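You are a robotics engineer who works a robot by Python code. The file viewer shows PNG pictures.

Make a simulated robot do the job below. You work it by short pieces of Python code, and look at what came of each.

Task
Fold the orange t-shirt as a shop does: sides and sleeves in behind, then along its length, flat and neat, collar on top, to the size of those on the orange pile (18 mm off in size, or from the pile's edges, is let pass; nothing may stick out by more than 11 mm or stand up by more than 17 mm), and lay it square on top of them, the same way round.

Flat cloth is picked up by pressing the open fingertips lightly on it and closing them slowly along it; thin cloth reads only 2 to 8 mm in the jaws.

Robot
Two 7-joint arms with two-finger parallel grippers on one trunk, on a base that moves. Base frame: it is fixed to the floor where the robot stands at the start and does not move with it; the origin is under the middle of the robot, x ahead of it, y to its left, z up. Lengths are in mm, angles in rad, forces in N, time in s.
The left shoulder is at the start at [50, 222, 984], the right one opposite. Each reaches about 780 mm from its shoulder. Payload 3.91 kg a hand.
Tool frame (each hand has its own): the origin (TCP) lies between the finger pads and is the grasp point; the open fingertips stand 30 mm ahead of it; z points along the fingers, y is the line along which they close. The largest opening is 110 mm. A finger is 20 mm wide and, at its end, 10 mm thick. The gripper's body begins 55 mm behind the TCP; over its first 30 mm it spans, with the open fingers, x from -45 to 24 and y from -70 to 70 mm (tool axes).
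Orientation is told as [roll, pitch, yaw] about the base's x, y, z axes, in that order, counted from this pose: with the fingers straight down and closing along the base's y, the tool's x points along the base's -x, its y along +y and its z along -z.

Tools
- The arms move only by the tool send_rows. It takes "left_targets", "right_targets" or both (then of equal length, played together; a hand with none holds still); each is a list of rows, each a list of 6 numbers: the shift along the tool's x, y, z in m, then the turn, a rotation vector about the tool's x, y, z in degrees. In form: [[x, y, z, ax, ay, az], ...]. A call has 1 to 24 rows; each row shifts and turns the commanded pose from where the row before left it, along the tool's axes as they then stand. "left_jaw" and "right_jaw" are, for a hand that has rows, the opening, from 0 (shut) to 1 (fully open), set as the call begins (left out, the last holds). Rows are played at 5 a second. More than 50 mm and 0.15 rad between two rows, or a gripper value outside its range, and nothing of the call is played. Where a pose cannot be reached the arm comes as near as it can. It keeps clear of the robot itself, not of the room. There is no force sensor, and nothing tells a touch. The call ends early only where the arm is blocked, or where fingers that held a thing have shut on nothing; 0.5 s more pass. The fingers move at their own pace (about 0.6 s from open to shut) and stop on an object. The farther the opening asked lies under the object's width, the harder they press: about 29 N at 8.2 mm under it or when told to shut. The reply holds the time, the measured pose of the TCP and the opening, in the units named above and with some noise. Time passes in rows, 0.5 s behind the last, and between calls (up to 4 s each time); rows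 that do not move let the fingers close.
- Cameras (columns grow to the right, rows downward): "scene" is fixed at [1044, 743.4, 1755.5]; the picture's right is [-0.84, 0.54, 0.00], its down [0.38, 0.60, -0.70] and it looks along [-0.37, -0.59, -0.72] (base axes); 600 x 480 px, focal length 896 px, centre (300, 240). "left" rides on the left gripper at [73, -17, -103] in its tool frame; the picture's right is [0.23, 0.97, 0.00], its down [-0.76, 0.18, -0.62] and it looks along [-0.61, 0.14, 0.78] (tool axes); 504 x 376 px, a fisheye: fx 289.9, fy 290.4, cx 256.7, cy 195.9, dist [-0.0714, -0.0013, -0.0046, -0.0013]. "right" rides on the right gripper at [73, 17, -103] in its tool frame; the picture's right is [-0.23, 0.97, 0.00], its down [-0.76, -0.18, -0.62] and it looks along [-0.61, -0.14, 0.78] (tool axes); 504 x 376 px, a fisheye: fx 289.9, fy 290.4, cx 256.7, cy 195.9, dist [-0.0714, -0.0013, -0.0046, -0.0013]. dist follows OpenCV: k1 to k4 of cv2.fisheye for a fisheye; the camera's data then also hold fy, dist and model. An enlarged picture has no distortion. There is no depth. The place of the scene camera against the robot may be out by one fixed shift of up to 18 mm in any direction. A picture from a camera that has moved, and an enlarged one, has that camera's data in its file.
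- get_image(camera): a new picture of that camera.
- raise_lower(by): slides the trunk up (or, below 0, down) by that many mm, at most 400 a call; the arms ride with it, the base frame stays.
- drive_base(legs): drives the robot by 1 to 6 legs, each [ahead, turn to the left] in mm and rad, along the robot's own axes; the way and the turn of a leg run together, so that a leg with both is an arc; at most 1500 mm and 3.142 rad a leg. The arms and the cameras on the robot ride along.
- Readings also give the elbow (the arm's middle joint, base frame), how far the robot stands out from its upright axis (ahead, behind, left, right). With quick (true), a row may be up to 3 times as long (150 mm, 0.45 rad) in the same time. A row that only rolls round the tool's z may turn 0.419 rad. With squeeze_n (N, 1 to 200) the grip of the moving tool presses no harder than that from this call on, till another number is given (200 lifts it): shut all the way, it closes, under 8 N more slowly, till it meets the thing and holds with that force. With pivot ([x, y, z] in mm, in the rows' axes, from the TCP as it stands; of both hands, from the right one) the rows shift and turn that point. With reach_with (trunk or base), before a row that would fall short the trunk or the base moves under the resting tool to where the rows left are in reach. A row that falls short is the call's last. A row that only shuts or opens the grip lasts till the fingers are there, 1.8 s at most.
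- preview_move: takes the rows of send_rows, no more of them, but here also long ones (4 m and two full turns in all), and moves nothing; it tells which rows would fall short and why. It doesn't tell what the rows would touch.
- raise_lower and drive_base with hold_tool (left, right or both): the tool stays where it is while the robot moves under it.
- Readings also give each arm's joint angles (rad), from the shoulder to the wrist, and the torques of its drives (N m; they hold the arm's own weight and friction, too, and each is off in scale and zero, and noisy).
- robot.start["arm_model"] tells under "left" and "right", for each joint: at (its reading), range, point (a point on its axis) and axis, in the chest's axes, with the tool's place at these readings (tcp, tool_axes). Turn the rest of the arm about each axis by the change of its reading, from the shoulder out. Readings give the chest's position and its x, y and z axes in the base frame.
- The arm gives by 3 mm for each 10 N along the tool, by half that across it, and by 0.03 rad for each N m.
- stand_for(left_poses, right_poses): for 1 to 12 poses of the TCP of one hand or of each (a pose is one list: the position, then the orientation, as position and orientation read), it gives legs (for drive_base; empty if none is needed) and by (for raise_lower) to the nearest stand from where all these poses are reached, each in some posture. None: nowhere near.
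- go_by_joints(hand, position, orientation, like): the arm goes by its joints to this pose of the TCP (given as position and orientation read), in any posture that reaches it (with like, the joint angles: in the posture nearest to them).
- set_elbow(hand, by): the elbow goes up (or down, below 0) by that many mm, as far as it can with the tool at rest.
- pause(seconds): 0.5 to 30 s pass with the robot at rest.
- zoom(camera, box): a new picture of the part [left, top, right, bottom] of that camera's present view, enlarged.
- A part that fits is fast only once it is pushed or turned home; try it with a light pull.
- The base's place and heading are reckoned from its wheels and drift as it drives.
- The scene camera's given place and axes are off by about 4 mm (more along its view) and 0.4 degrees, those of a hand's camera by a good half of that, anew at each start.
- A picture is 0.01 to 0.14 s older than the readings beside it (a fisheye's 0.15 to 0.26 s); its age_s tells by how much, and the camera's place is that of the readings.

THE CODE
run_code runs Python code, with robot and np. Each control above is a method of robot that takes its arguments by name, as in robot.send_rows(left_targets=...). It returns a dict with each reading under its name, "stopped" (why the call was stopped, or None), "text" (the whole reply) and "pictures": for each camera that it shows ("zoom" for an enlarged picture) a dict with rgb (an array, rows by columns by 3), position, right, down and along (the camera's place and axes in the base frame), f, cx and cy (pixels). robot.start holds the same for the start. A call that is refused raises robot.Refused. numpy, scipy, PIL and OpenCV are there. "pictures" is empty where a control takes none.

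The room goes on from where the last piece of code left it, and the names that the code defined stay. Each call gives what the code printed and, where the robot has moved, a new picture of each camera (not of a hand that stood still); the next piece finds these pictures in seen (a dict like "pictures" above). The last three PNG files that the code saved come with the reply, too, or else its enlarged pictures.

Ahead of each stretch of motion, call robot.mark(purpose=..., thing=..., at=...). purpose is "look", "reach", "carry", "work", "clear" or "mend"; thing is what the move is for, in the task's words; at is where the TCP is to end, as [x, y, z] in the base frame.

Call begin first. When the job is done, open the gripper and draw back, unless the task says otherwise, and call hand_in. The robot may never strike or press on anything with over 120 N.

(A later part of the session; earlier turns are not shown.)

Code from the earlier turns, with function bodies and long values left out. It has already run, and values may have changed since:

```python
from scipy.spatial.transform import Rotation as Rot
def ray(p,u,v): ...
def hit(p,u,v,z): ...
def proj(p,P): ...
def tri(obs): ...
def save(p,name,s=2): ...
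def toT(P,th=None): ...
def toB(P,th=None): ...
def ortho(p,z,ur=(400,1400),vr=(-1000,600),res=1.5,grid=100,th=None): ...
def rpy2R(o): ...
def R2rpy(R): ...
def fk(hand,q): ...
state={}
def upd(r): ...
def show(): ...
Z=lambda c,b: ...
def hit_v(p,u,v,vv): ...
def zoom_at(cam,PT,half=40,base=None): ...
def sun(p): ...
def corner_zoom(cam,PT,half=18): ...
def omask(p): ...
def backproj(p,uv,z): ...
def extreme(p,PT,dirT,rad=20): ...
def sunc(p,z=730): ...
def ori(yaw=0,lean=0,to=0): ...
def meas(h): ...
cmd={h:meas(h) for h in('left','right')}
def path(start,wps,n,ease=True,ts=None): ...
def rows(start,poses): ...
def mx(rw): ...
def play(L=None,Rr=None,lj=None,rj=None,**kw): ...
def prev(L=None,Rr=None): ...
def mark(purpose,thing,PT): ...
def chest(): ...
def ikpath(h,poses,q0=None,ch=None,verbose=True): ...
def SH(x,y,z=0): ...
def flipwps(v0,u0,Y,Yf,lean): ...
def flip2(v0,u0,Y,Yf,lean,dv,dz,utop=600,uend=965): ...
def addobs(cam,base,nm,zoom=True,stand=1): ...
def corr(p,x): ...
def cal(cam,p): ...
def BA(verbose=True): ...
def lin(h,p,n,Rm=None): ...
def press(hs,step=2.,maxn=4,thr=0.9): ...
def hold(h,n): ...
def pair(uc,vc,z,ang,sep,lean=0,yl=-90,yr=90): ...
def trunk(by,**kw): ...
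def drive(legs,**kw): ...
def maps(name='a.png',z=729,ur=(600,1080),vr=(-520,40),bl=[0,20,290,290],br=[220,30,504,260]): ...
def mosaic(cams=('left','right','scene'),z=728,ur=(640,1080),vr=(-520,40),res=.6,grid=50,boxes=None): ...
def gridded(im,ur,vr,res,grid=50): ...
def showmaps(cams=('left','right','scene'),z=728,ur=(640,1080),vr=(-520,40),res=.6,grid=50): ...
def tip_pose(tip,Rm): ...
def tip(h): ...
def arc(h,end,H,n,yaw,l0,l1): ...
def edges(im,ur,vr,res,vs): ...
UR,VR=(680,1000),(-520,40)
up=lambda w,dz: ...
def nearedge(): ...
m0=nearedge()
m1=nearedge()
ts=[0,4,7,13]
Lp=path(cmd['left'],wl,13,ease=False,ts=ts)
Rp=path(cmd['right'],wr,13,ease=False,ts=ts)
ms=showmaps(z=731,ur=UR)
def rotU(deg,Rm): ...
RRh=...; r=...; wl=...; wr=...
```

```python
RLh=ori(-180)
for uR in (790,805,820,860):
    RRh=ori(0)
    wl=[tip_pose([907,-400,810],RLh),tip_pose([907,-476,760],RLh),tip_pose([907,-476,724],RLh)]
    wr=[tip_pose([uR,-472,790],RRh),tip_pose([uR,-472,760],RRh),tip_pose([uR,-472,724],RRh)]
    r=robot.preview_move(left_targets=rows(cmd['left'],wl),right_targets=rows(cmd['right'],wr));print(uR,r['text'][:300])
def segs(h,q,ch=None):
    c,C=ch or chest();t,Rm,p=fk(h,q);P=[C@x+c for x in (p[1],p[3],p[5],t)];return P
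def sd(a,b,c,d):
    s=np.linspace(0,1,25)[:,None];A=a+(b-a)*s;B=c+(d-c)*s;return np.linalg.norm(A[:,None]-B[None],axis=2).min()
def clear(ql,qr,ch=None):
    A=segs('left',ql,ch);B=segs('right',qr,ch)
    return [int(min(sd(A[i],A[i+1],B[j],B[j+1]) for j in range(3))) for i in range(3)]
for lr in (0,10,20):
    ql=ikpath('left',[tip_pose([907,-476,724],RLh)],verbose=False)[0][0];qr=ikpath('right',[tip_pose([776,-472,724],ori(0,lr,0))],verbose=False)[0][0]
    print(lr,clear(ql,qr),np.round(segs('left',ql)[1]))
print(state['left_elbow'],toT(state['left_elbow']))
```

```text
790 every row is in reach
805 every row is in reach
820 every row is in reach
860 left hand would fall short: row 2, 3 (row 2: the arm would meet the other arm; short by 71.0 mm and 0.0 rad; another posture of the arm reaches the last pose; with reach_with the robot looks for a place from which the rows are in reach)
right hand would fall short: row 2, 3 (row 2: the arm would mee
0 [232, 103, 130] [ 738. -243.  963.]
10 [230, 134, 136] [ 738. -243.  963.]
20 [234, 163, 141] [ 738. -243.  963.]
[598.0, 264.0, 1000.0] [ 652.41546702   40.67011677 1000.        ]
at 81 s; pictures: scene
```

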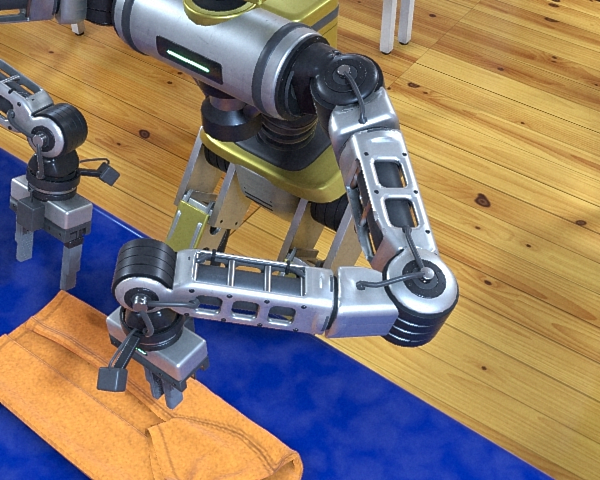

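```python
uR,uL=777,907
def hemposes(v,z,lu,lr,du=0,dvl=-4):
    return tip_pose([uL+du,v+dvl,z],rotU(lu,ori(-180))),tip_pose([uR+du,v,z],rotU(lu,ori(0,lr,0)))
plan=[hemposes(-473,745,0,8),hemposes(-473,725,0,8),hemposes(-500,800,-12,14),hemposes(-560,890,-24,20),hemposes(-625,925,-30,20),hemposes(-560,950,-22,20),hemposes(-490,945,-14,20),hemposes(-400,915,-10,20),hemposes(-330,850,-10,20),hemposes(-290,752,-10,20),hemposes(-243,748,8,20)]
pre=(tip_pose([900,-350,820],ori(-180)),tip_pose([uR,-472,785],ori(0,12,0)))
ol=ikpath('left',[pre[0]]+[p[0] for p in plan],verbose=False);orr=ikpath('right',[pre[1]]+[p[1] for p in plan],verbose=False)
for a,b in zip(ol,orr): print(round(a[1],1),round(b[1],1),clear(a[0],b[0]),np.round(a[0],2),np.round(b[0],2))
r=prev([pre[0]]+[p[0] for p in plan],[pre[1]]+[p[1] for p in plan])
```

```text
0.0 0.0 [348, 211, 181] [ 1.36  0.31 -1.31  1.41  1.34 -1.73 -2.08] [ 1.79  0.46 -1.99  2.14  1.34 -1.22  1.72]
0.0 0.0 [233, 129, 134] [ 1.3  -0.13 -1.42  0.91  1.24 -1.55 -2.11] [ 1.7   0.44 -2.03  2.05  1.33 -1.17  1.66]
0.0 0.0 [231, 128, 134] [ 1.27 -0.14 -1.45  0.88  1.24 -1.51 -2.13] [ 1.65  0.43 -2.06  2.03  1.28 -1.14  1.68]
0.0 0.0 [239, 150, 137] [ 1.33 -0.06 -1.3   1.05  1.32 -1.5  -2.08] [ 1.86  0.38 -2.02  2.14  1.4  -1.39  1.72]
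0.0 0.0 [246, 169, 140] [ 1.44 -0.14 -1.19  0.98  1.44 -1.46 -2.08] [ 2.1   0.47 -1.98  2.26  1.54 -1.61  1.62]
0.0 0.0 [235, 165, 140] [ 1.56 -0.32 -1.22  0.7   1.58 -1.35 -2.15] [ 2.22  0.65 -2.02  2.33  1.54 -1.71  1.44]
0.0 0.0 [243, 167, 140] [ 1.65 -0.17 -1.28  0.87  1.63 -1.5  -2.08] [ 2.23  0.54 -1.88  2.23  1.69 -1.66  1.5 ]
0.0 0.0 [245, 167, 140] [ 1.66 -0.02 -1.32  1.05  1.64 -1.62 -2.05] [ 2.18  0.39 -1.8   2.13  1.72 -1.56  1.61]
0.0 0.0 [228, 165, 140] [ 1.6   0.24 -1.35  1.31  1.62 -1.65 -2.06] [ 2.09  0.12 -1.79  1.95  1.69 -1.49  1.74]
0.0 0.0 [197, 160, 140] [ 1.47  0.46 -1.39  1.47  1.56 -1.55 -2.14] [ 1.92 -0.14 -1.85  1.73  1.57 -1.45  1.81]
0.0 0.0 [189, 153, 140] [ 1.31  0.56 -1.46  1.47  1.46 -1.38 -2.24] [ 1.58 -0.29 -1.91  1.51  1.3  -1.48  1.82]
0.0 0.0 [197, 156, 140] [ 1.39  0.5  -1.59  1.45  1.34 -1.56 -2.18] [ 1.46 -0.19 -1.82  1.58  1.08 -1.31  1.92]
every row is in reach
at 81 s; pictures: scene
```

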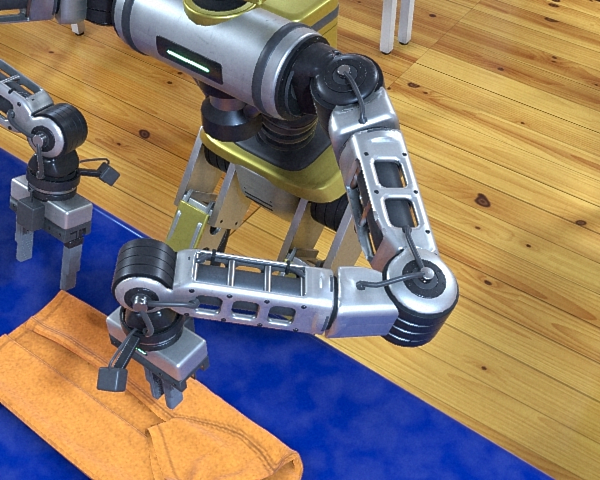

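```python
g=hemposes(-473,750,0,8)
Lp=path(cmd['left'],[(np.array([905.,-350,845]),ori(-180)),g[0]],12);Rp=path(cmd['right'],[g[1]],12)
print(mx(rows(cmd['left'],Lp)))
r=prev(Lp,Rp);assert 'every row' in r['text']
mark('reach','orange t-shirt',hemposes(-473,724.5,0,8)[0][0])
r=play(Lp,Rp,lj=44,rj=44)
k=dict(ur=(720,970),vr=(-560,-400),res=.35,grid=20)
a=ortho(cal('left',Z('left',[100,20,420,260])),729,**k);b=ortho(cal('right',Z('right',[100,20,420,260])),729,**k)
save(np.hstack([a,b]),'a.png',1)
```

```text
(np.float64(33.5), np.float64(0.0))
every row is in reach
left T [ 907.2 -476.5  779.6] err [ 0.2  0.5 -0.4] ang 0.13 w 44.2 tq [14.44, -1.14, 4.44, 2.74, -0.03, 0.04, 0.07]
right T [ 773.4 -472.6  779.7] err [ 0.6  0.4 -0. ] ang 0.3 w 44.2 tq [10.19, 0.09, 7.25, -0.23, -0.26, -0.05, 0.04]
at 84 s; pictures: scene, right, left, a.png
```

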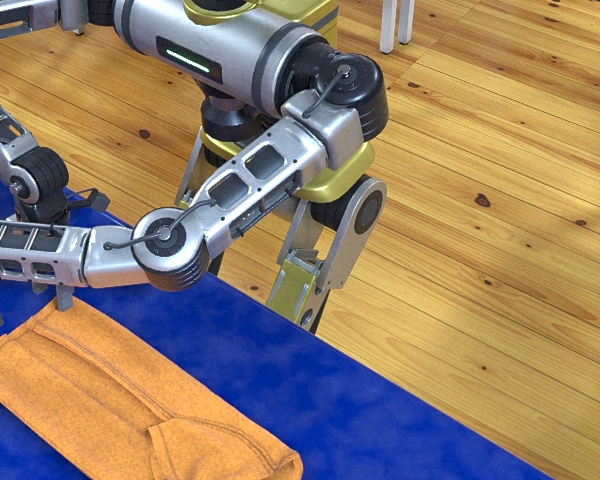

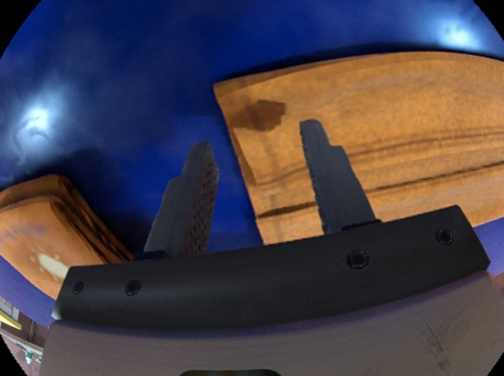

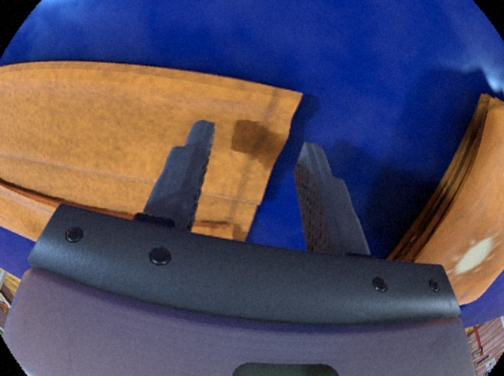

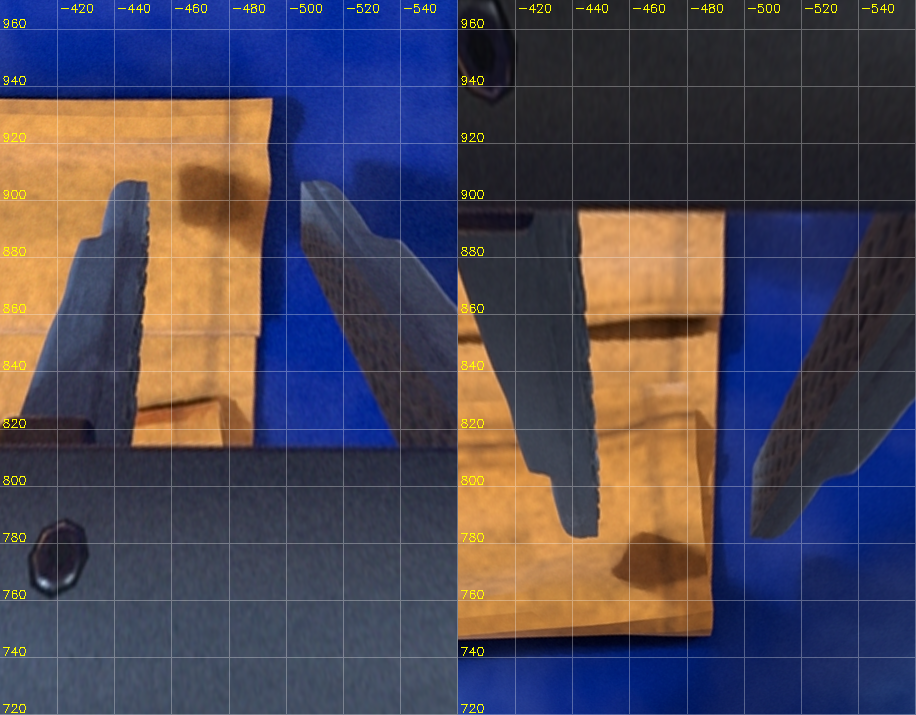

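```python
gl=tip_pose([uL,-476.5,723.0],ori(-180));gr=tip_pose([uR,-471.5,724.4],ori(0,8,0))
Lp=path(cmd['left'],[(gl[0]+[0,0,7],gl[1]),gl],5,ts=[0,1,2]);Rp=path(cmd['right'],[(gr[0]+[0,0,7],gr[1]),gr],5,ts=[0,1,2])
r=play(Lp,Rp)
if all(0.7<meas(h)[0][2]-cmd[h][0][2]<4.5 for h in cmd):
    mark('work','orange t-shirt',gl[0])
    r=play(hold('left',2),hold('right',2),lj=0,rj=0,squeeze_n=7)
save(Z('left',[150,40,380,230]),'a.png',1.8);save(Z('right',[130,40,360,230]),'b.png',1.8)
```

```text
left T [ 907.3 -476.6  755.8] err [ 0.3 -0.1  2.8] ang 0.25 w 44.2 tq [12.32, -1.97, 3.41, 1.24, -0.06, 0.25, 0.01]
right T [ 773.8 -471.   756.6] err [1.  0.5 2.5] ang 0.2 w 43.9 tq [7.91, 0.36, 4.8, -0.74, -0.12, 0.05, -0.05]
left T [ 907.6 -476.4  756. ] err [0.6 0.1 3. ] ang 0.06 w 6.6 tq [12.18, -1.77, 2.99, 2.02, -0.09, 0.24, 0.08]
right T [ 773.9 -469.5  756.9] err [1.1 2.  2.8] ang 0.26 w 5.6 tq [8.2, -0.15, 3.84, -0.14, 0.16, -0.53, -0.03]
at 88 s; pictures: scene, right, left, a.png, b.png
```

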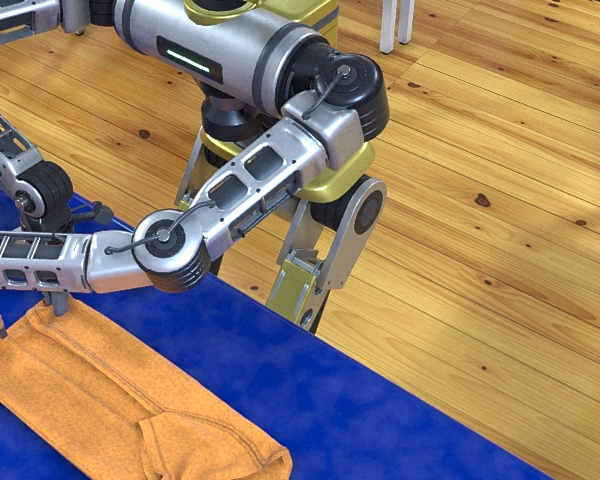

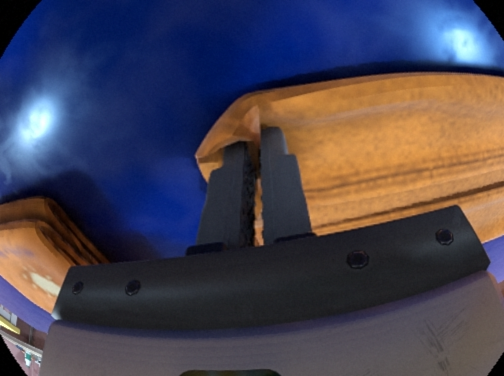

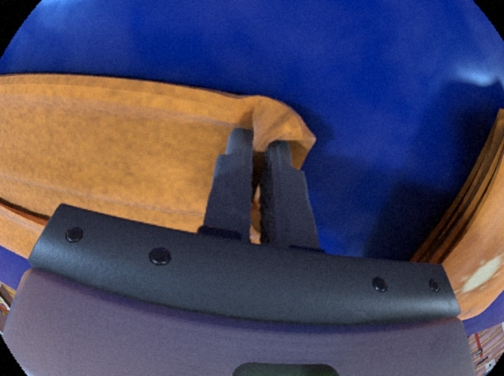

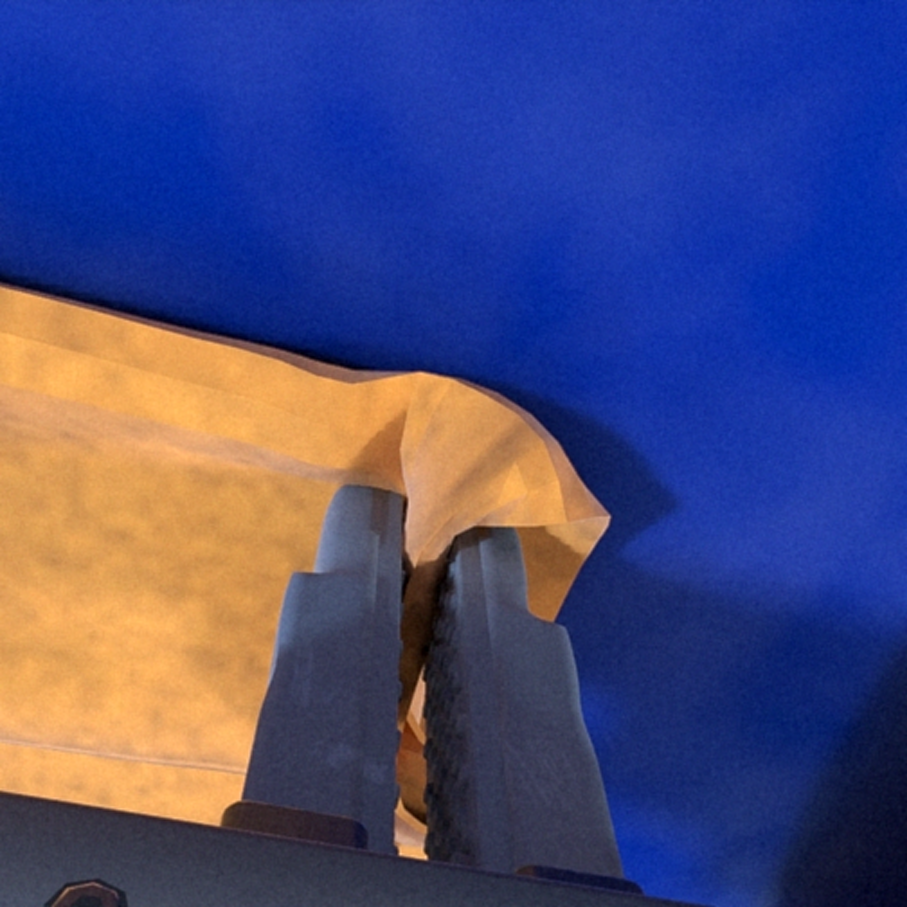

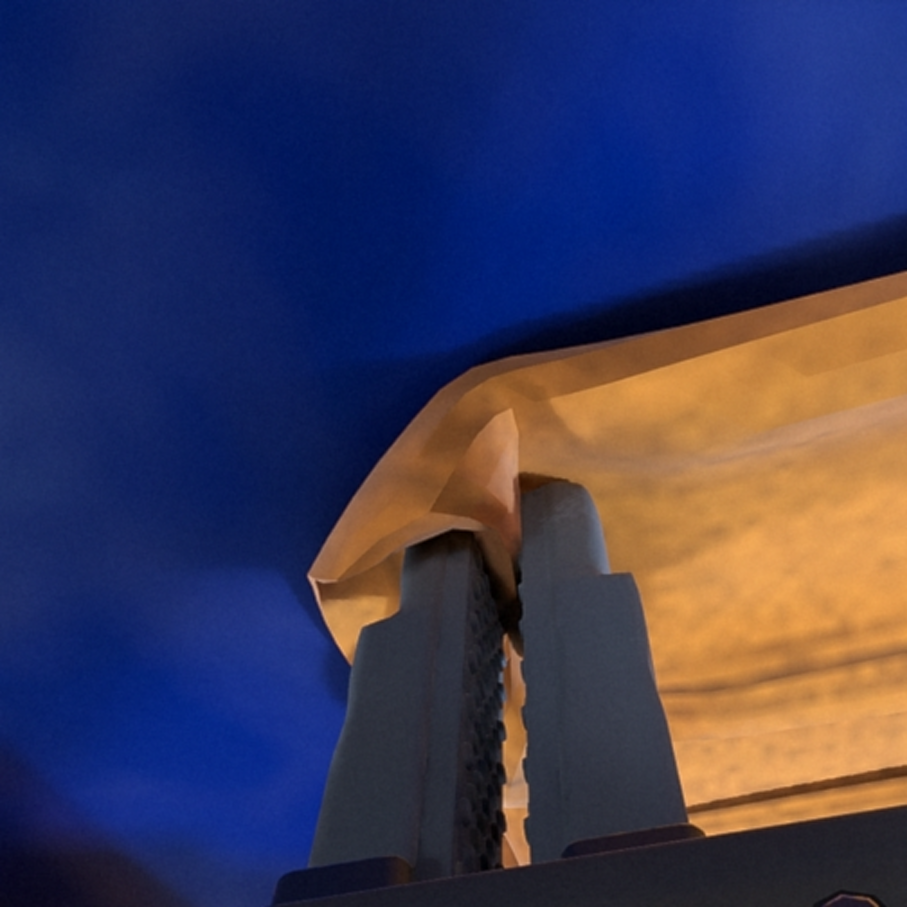

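```python
a=hemposes(-478,750,-3,10,dvl=-5);b=hemposes(-505,805,-12,14,dvl=-5)
Lp=hold('left',1)+path(cmd['left'],[a[0],b[0]],7);Rp=hold('right',1)+path(cmd['right'],[a[1],b[1]],7)
mark('work','orange t-shirt',hemposes(-290,752,-10,20)[0][0])
r=play(Lp,Rp,lj=0,rj=0,squeeze_n=25)
save(Z('left',[100,10,400,250]),'a.png',1.8);save(Z('right',[110,10,410,250]),'b.png',1.8);save(Z('scene',[0,220,200,400]),'c.png',1.6)
```

```text
left T [ 907.3 -503.1  834.4] err [0.3 0.7 0.1] ang 0.13 w 4.0 tq [15.34, -2.07, 4.83, 2.46, 0.11, 0.18, 0.0]
right T [ 770.6 -498.6  833.2] err [ 0.8  0.4 -0.3] ang 0.21 w 4.6 tq [9.8, 0.26, 6.45, -0.73, -0.31, -0.52, 0.0]
at 90 s; pictures: scene, right, left, a.png, b.png, c.png
```

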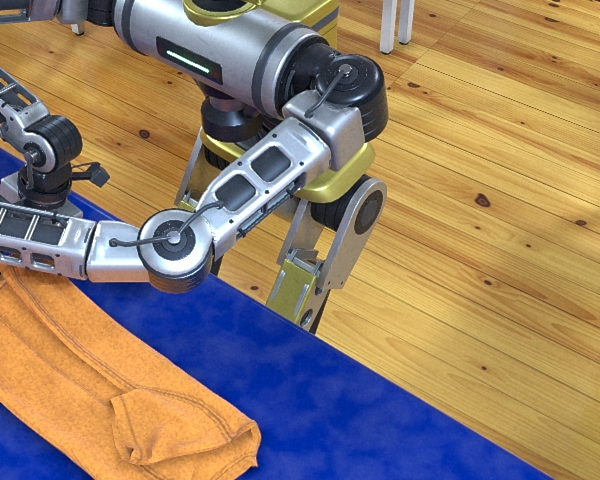

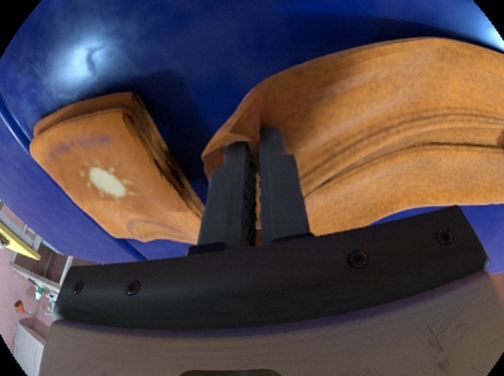

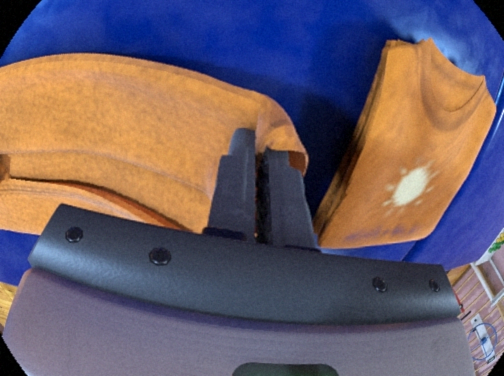

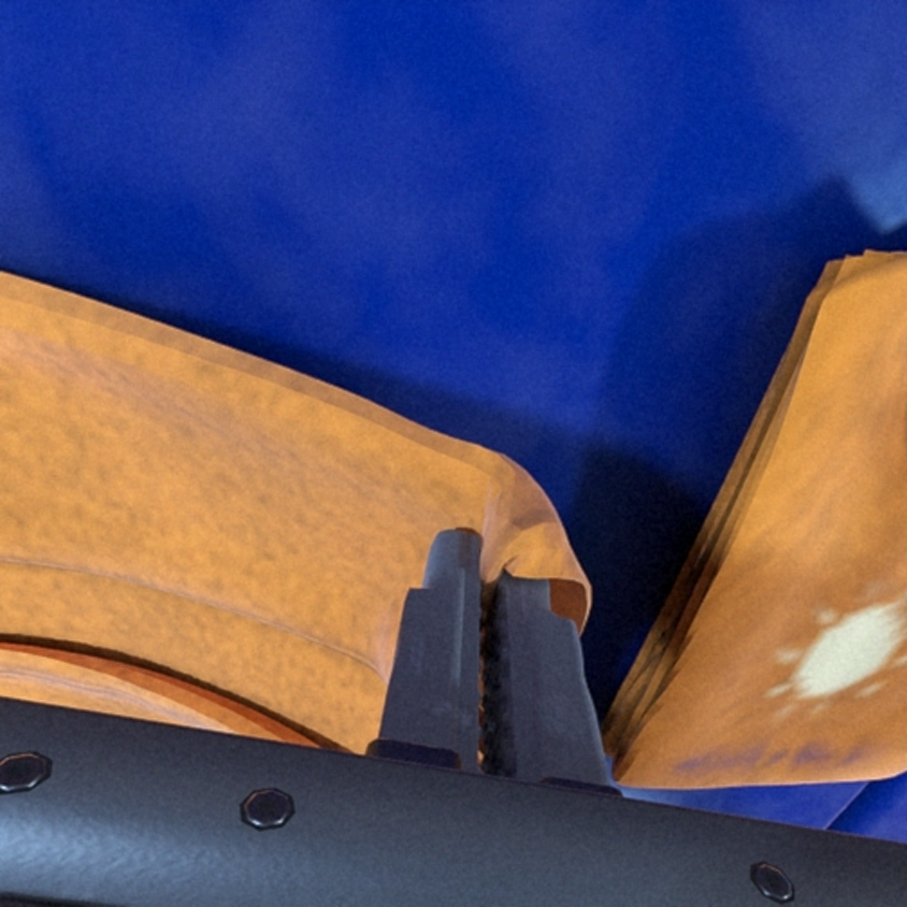

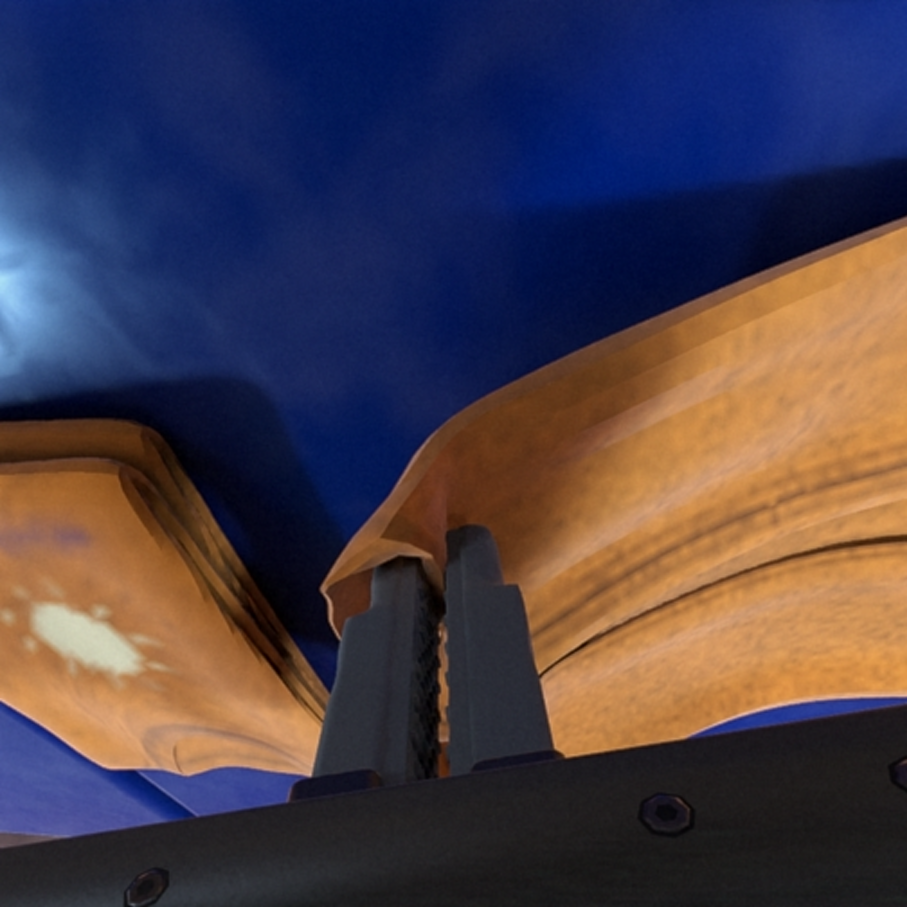

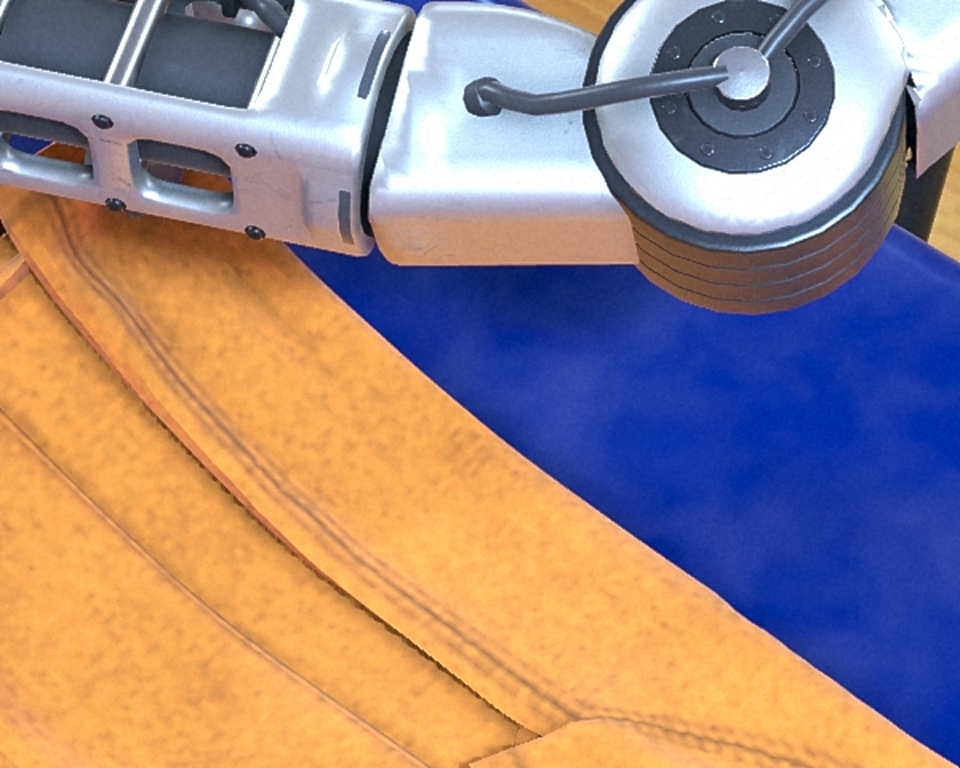

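```python
pileL=cal('left',Z('left',[305,25,504,260]));pileR=cal('right',Z('right',[15,75,225,260]))
W=[hemposes(-560,885,-24,20,dvl=-5),hemposes(-620,915,-30,20,dvl=-5)]
Lp=path(cmd['left'],[w[0] for w in W],12);Rp=path(cmd['right'],[w[1] for w in W],12)
r=prev(Lp,Rp);assert 'every row' in r['text']
r=play(Lp,Rp)
VR=(-620,-60)
save(gridded(mosaic(['scene'],729,UR,VR,.6)[0],UR,VR,.6),'a.png',1)
save(pileL,'b.png',2);save(pileR,'c.png',2)
```

```text
every row is in reach
left T [ 907.3 -609.8  940.7] err [ 0.3  0.2 -0.3] ang 0.2 w 3.6 tq [15.11, -1.41, 4.34, 2.97, 0.24, 0.63, 0.0]
right T [ 767.4 -606.4  938.9] err [ 0.7 -0.4 -0.5] ang 0.35 w 4.3 tq [8.28, -1.84, 6.1, -2.16, -0.38, -0.83, 0.01]
at 94 s; pictures: scene, right, left, a.png, b.png, c.png
```

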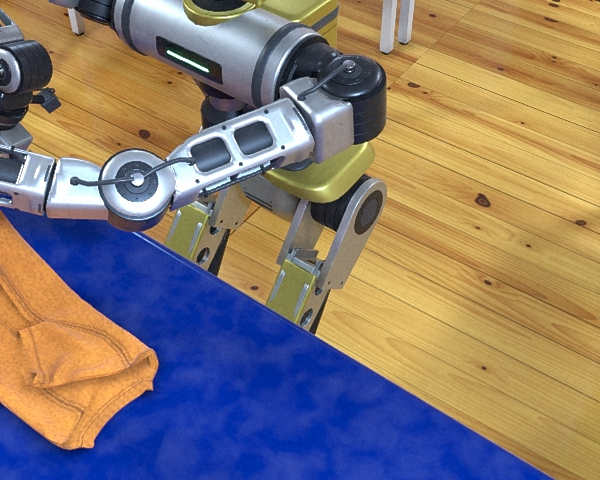

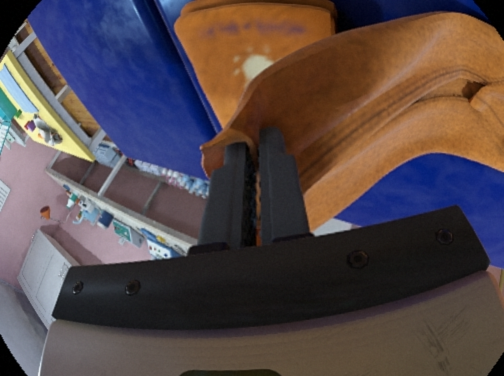

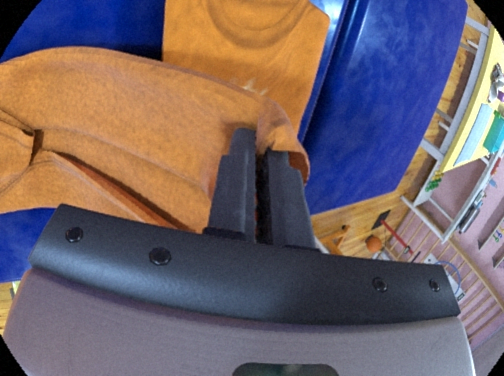

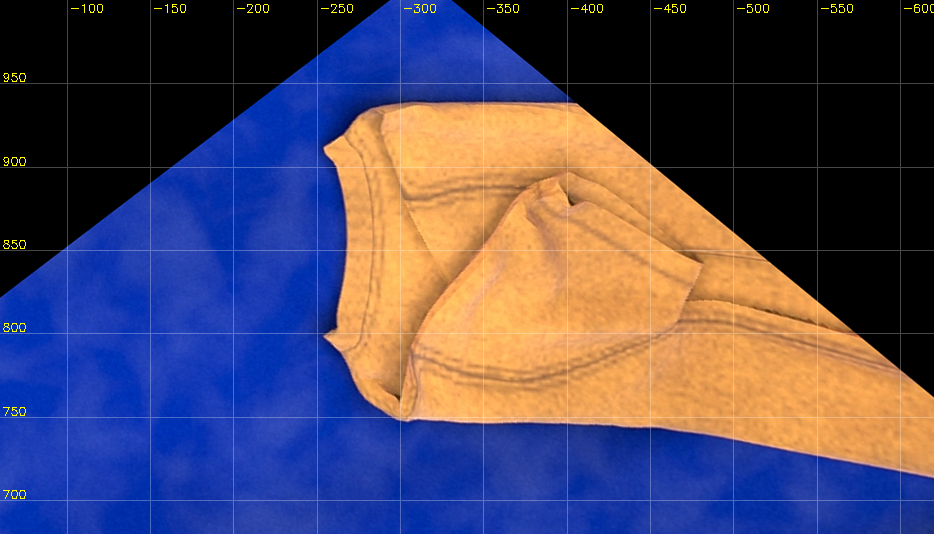

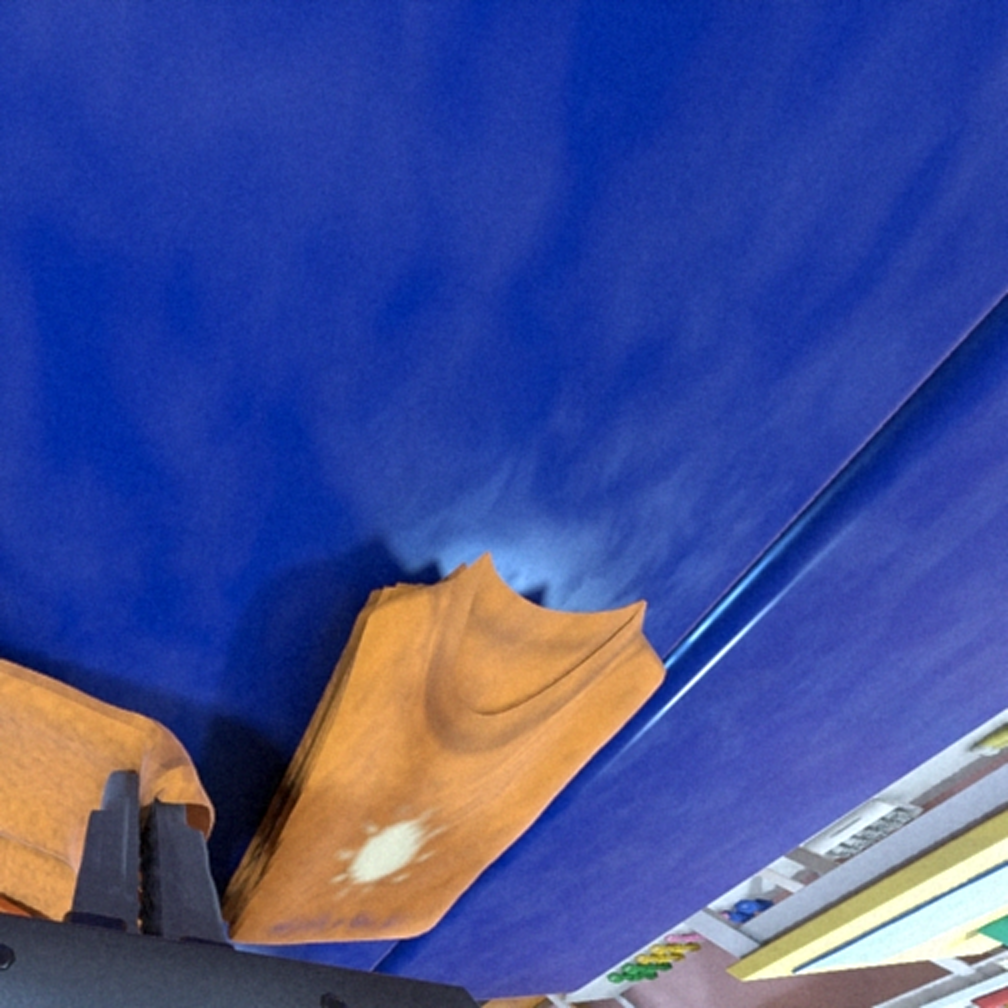

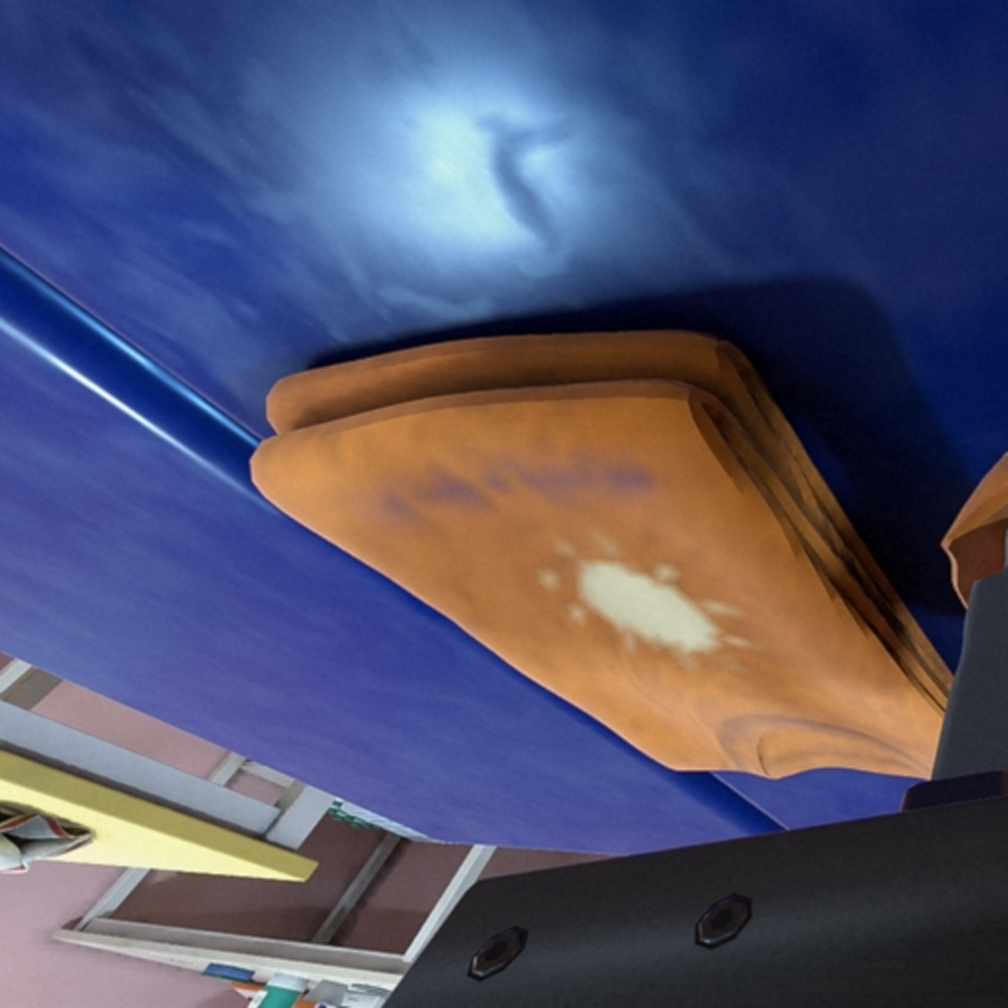

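```python
W=[hemposes(v,z,lu,20,dvl=dv) for v,z,lu,dv in [(-555,932,-22,-4),(-487,925,-14,-3),(-416,910,-12,-2),(-356,870,-12,-1),(-312,811,-12,0),(-292,756,-12,0)]]
Lp=path(cmd['left'],[w[0] for w in W],22);Rp=path(cmd['right'],[w[1] for w in W],22)
print(mx(rows(cmd['left'],Lp)))
r=prev(Lp,Rp);assert 'every row' in r['text']
r=play(Lp,Rp)
save(Z('left',[80,0,480,270]),'a.png',2);save(Z('right',[40,0,440,270]),'b.png',2);save(Z('scene',[0,270,220,480]),'c.png',1.6)
```

```text
(np.float64(23.7), np.float64(0.044))
every row is in reach
left T [ 907.7 -285.1  785. ] err [ 0.7  0.7 -0.3] ang 0.24 w 3.6 tq [14.1, 1.39, 5.93, 2.93, 0.06, 0.16, 0.06]
right T [ 767.7 -286.1  783.4] err [ 1.  -0.  -0.2] ang 0.18 w 4.3 tq [10.02, 1.17, 7.22, -0.95, -0.29, -0.14, 0.04]
at 100 s; pictures: scene, right, left, a.png, b.png, c.png
```

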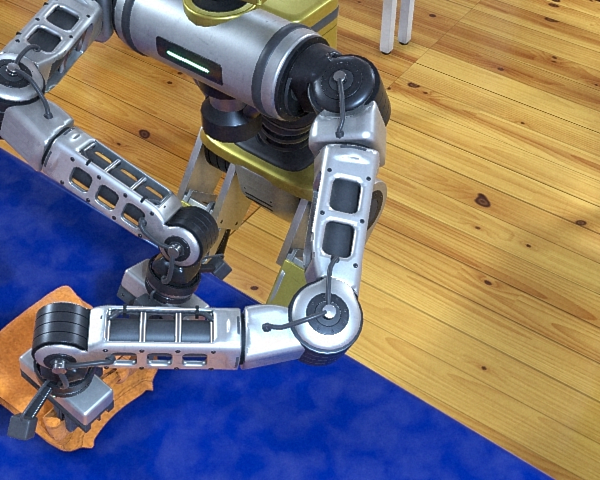

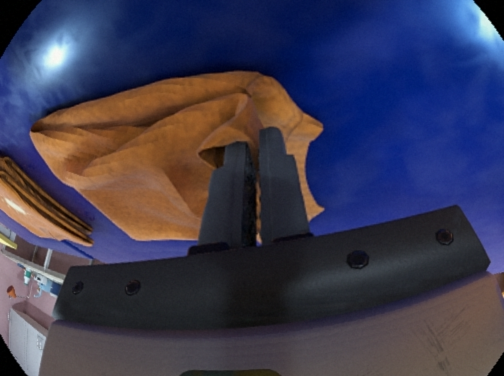

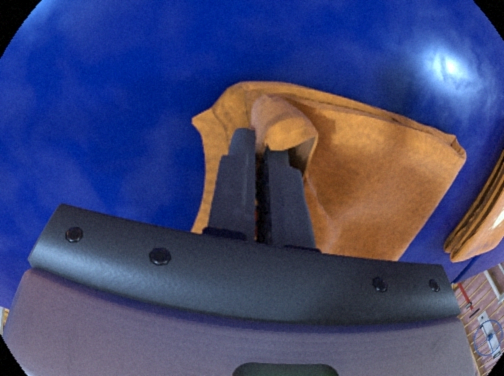

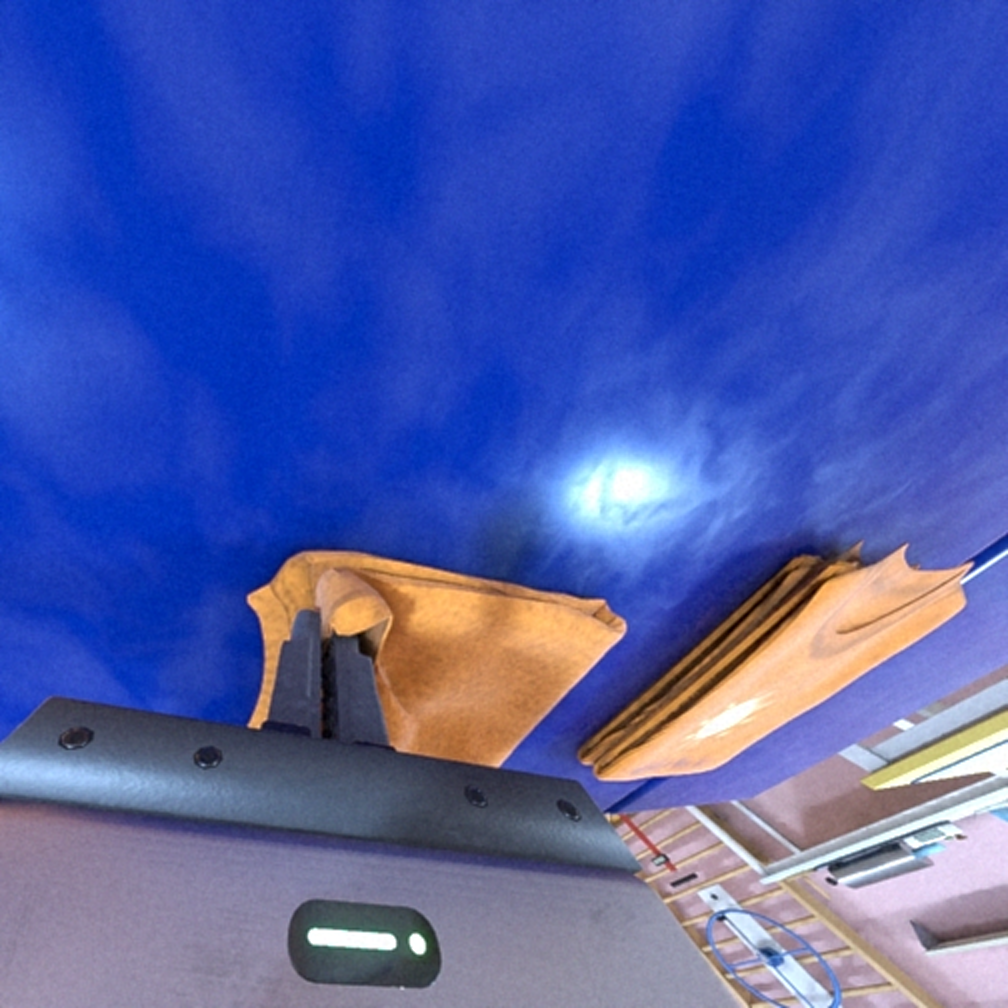

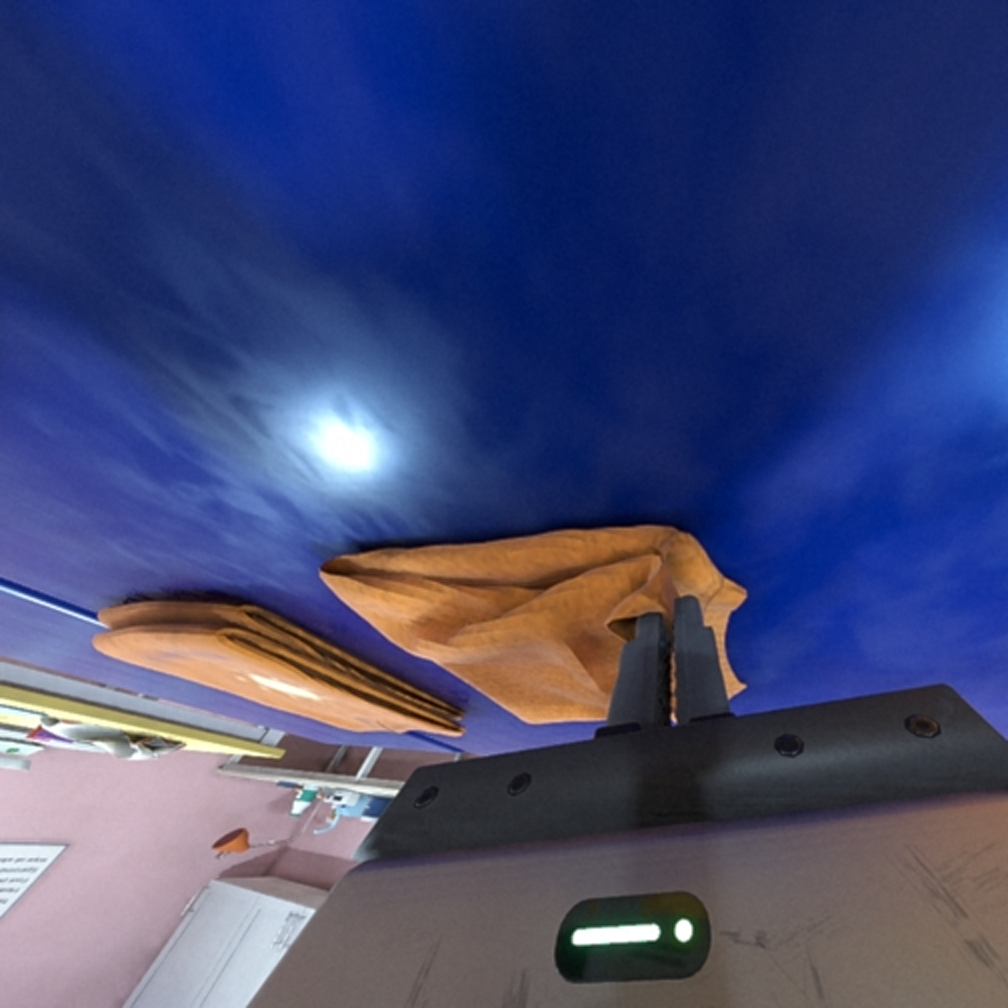

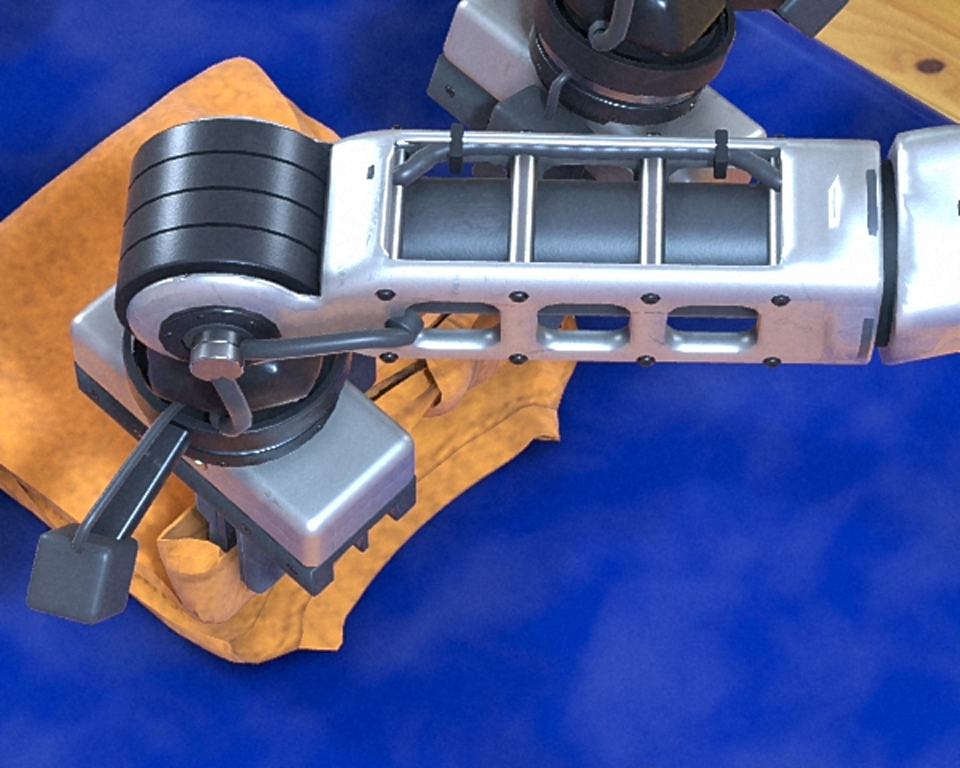

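```python
save(Z('right',[20,50,240,250]),'a.png',2);save(Z('right',[160,50,340,230]),'b.png',2);save(Z('left',[180,60,380,260]),'c.png',2)
for cam,uv in(('right',[(31,130),(150,240)]),('left',[(466,155),(400,258)])):
    print(cam,np.round(backproj(cal(cam,seen[cam]),uv,738)))
```

```text
right [[ 746. -486.  738.]
 [ 977. -488.  738.]]
left [[ 924. -507.  738.]
 [ 772. -511.  738.]]
at 100 s; pictures: a.png, b.png, c.png
```

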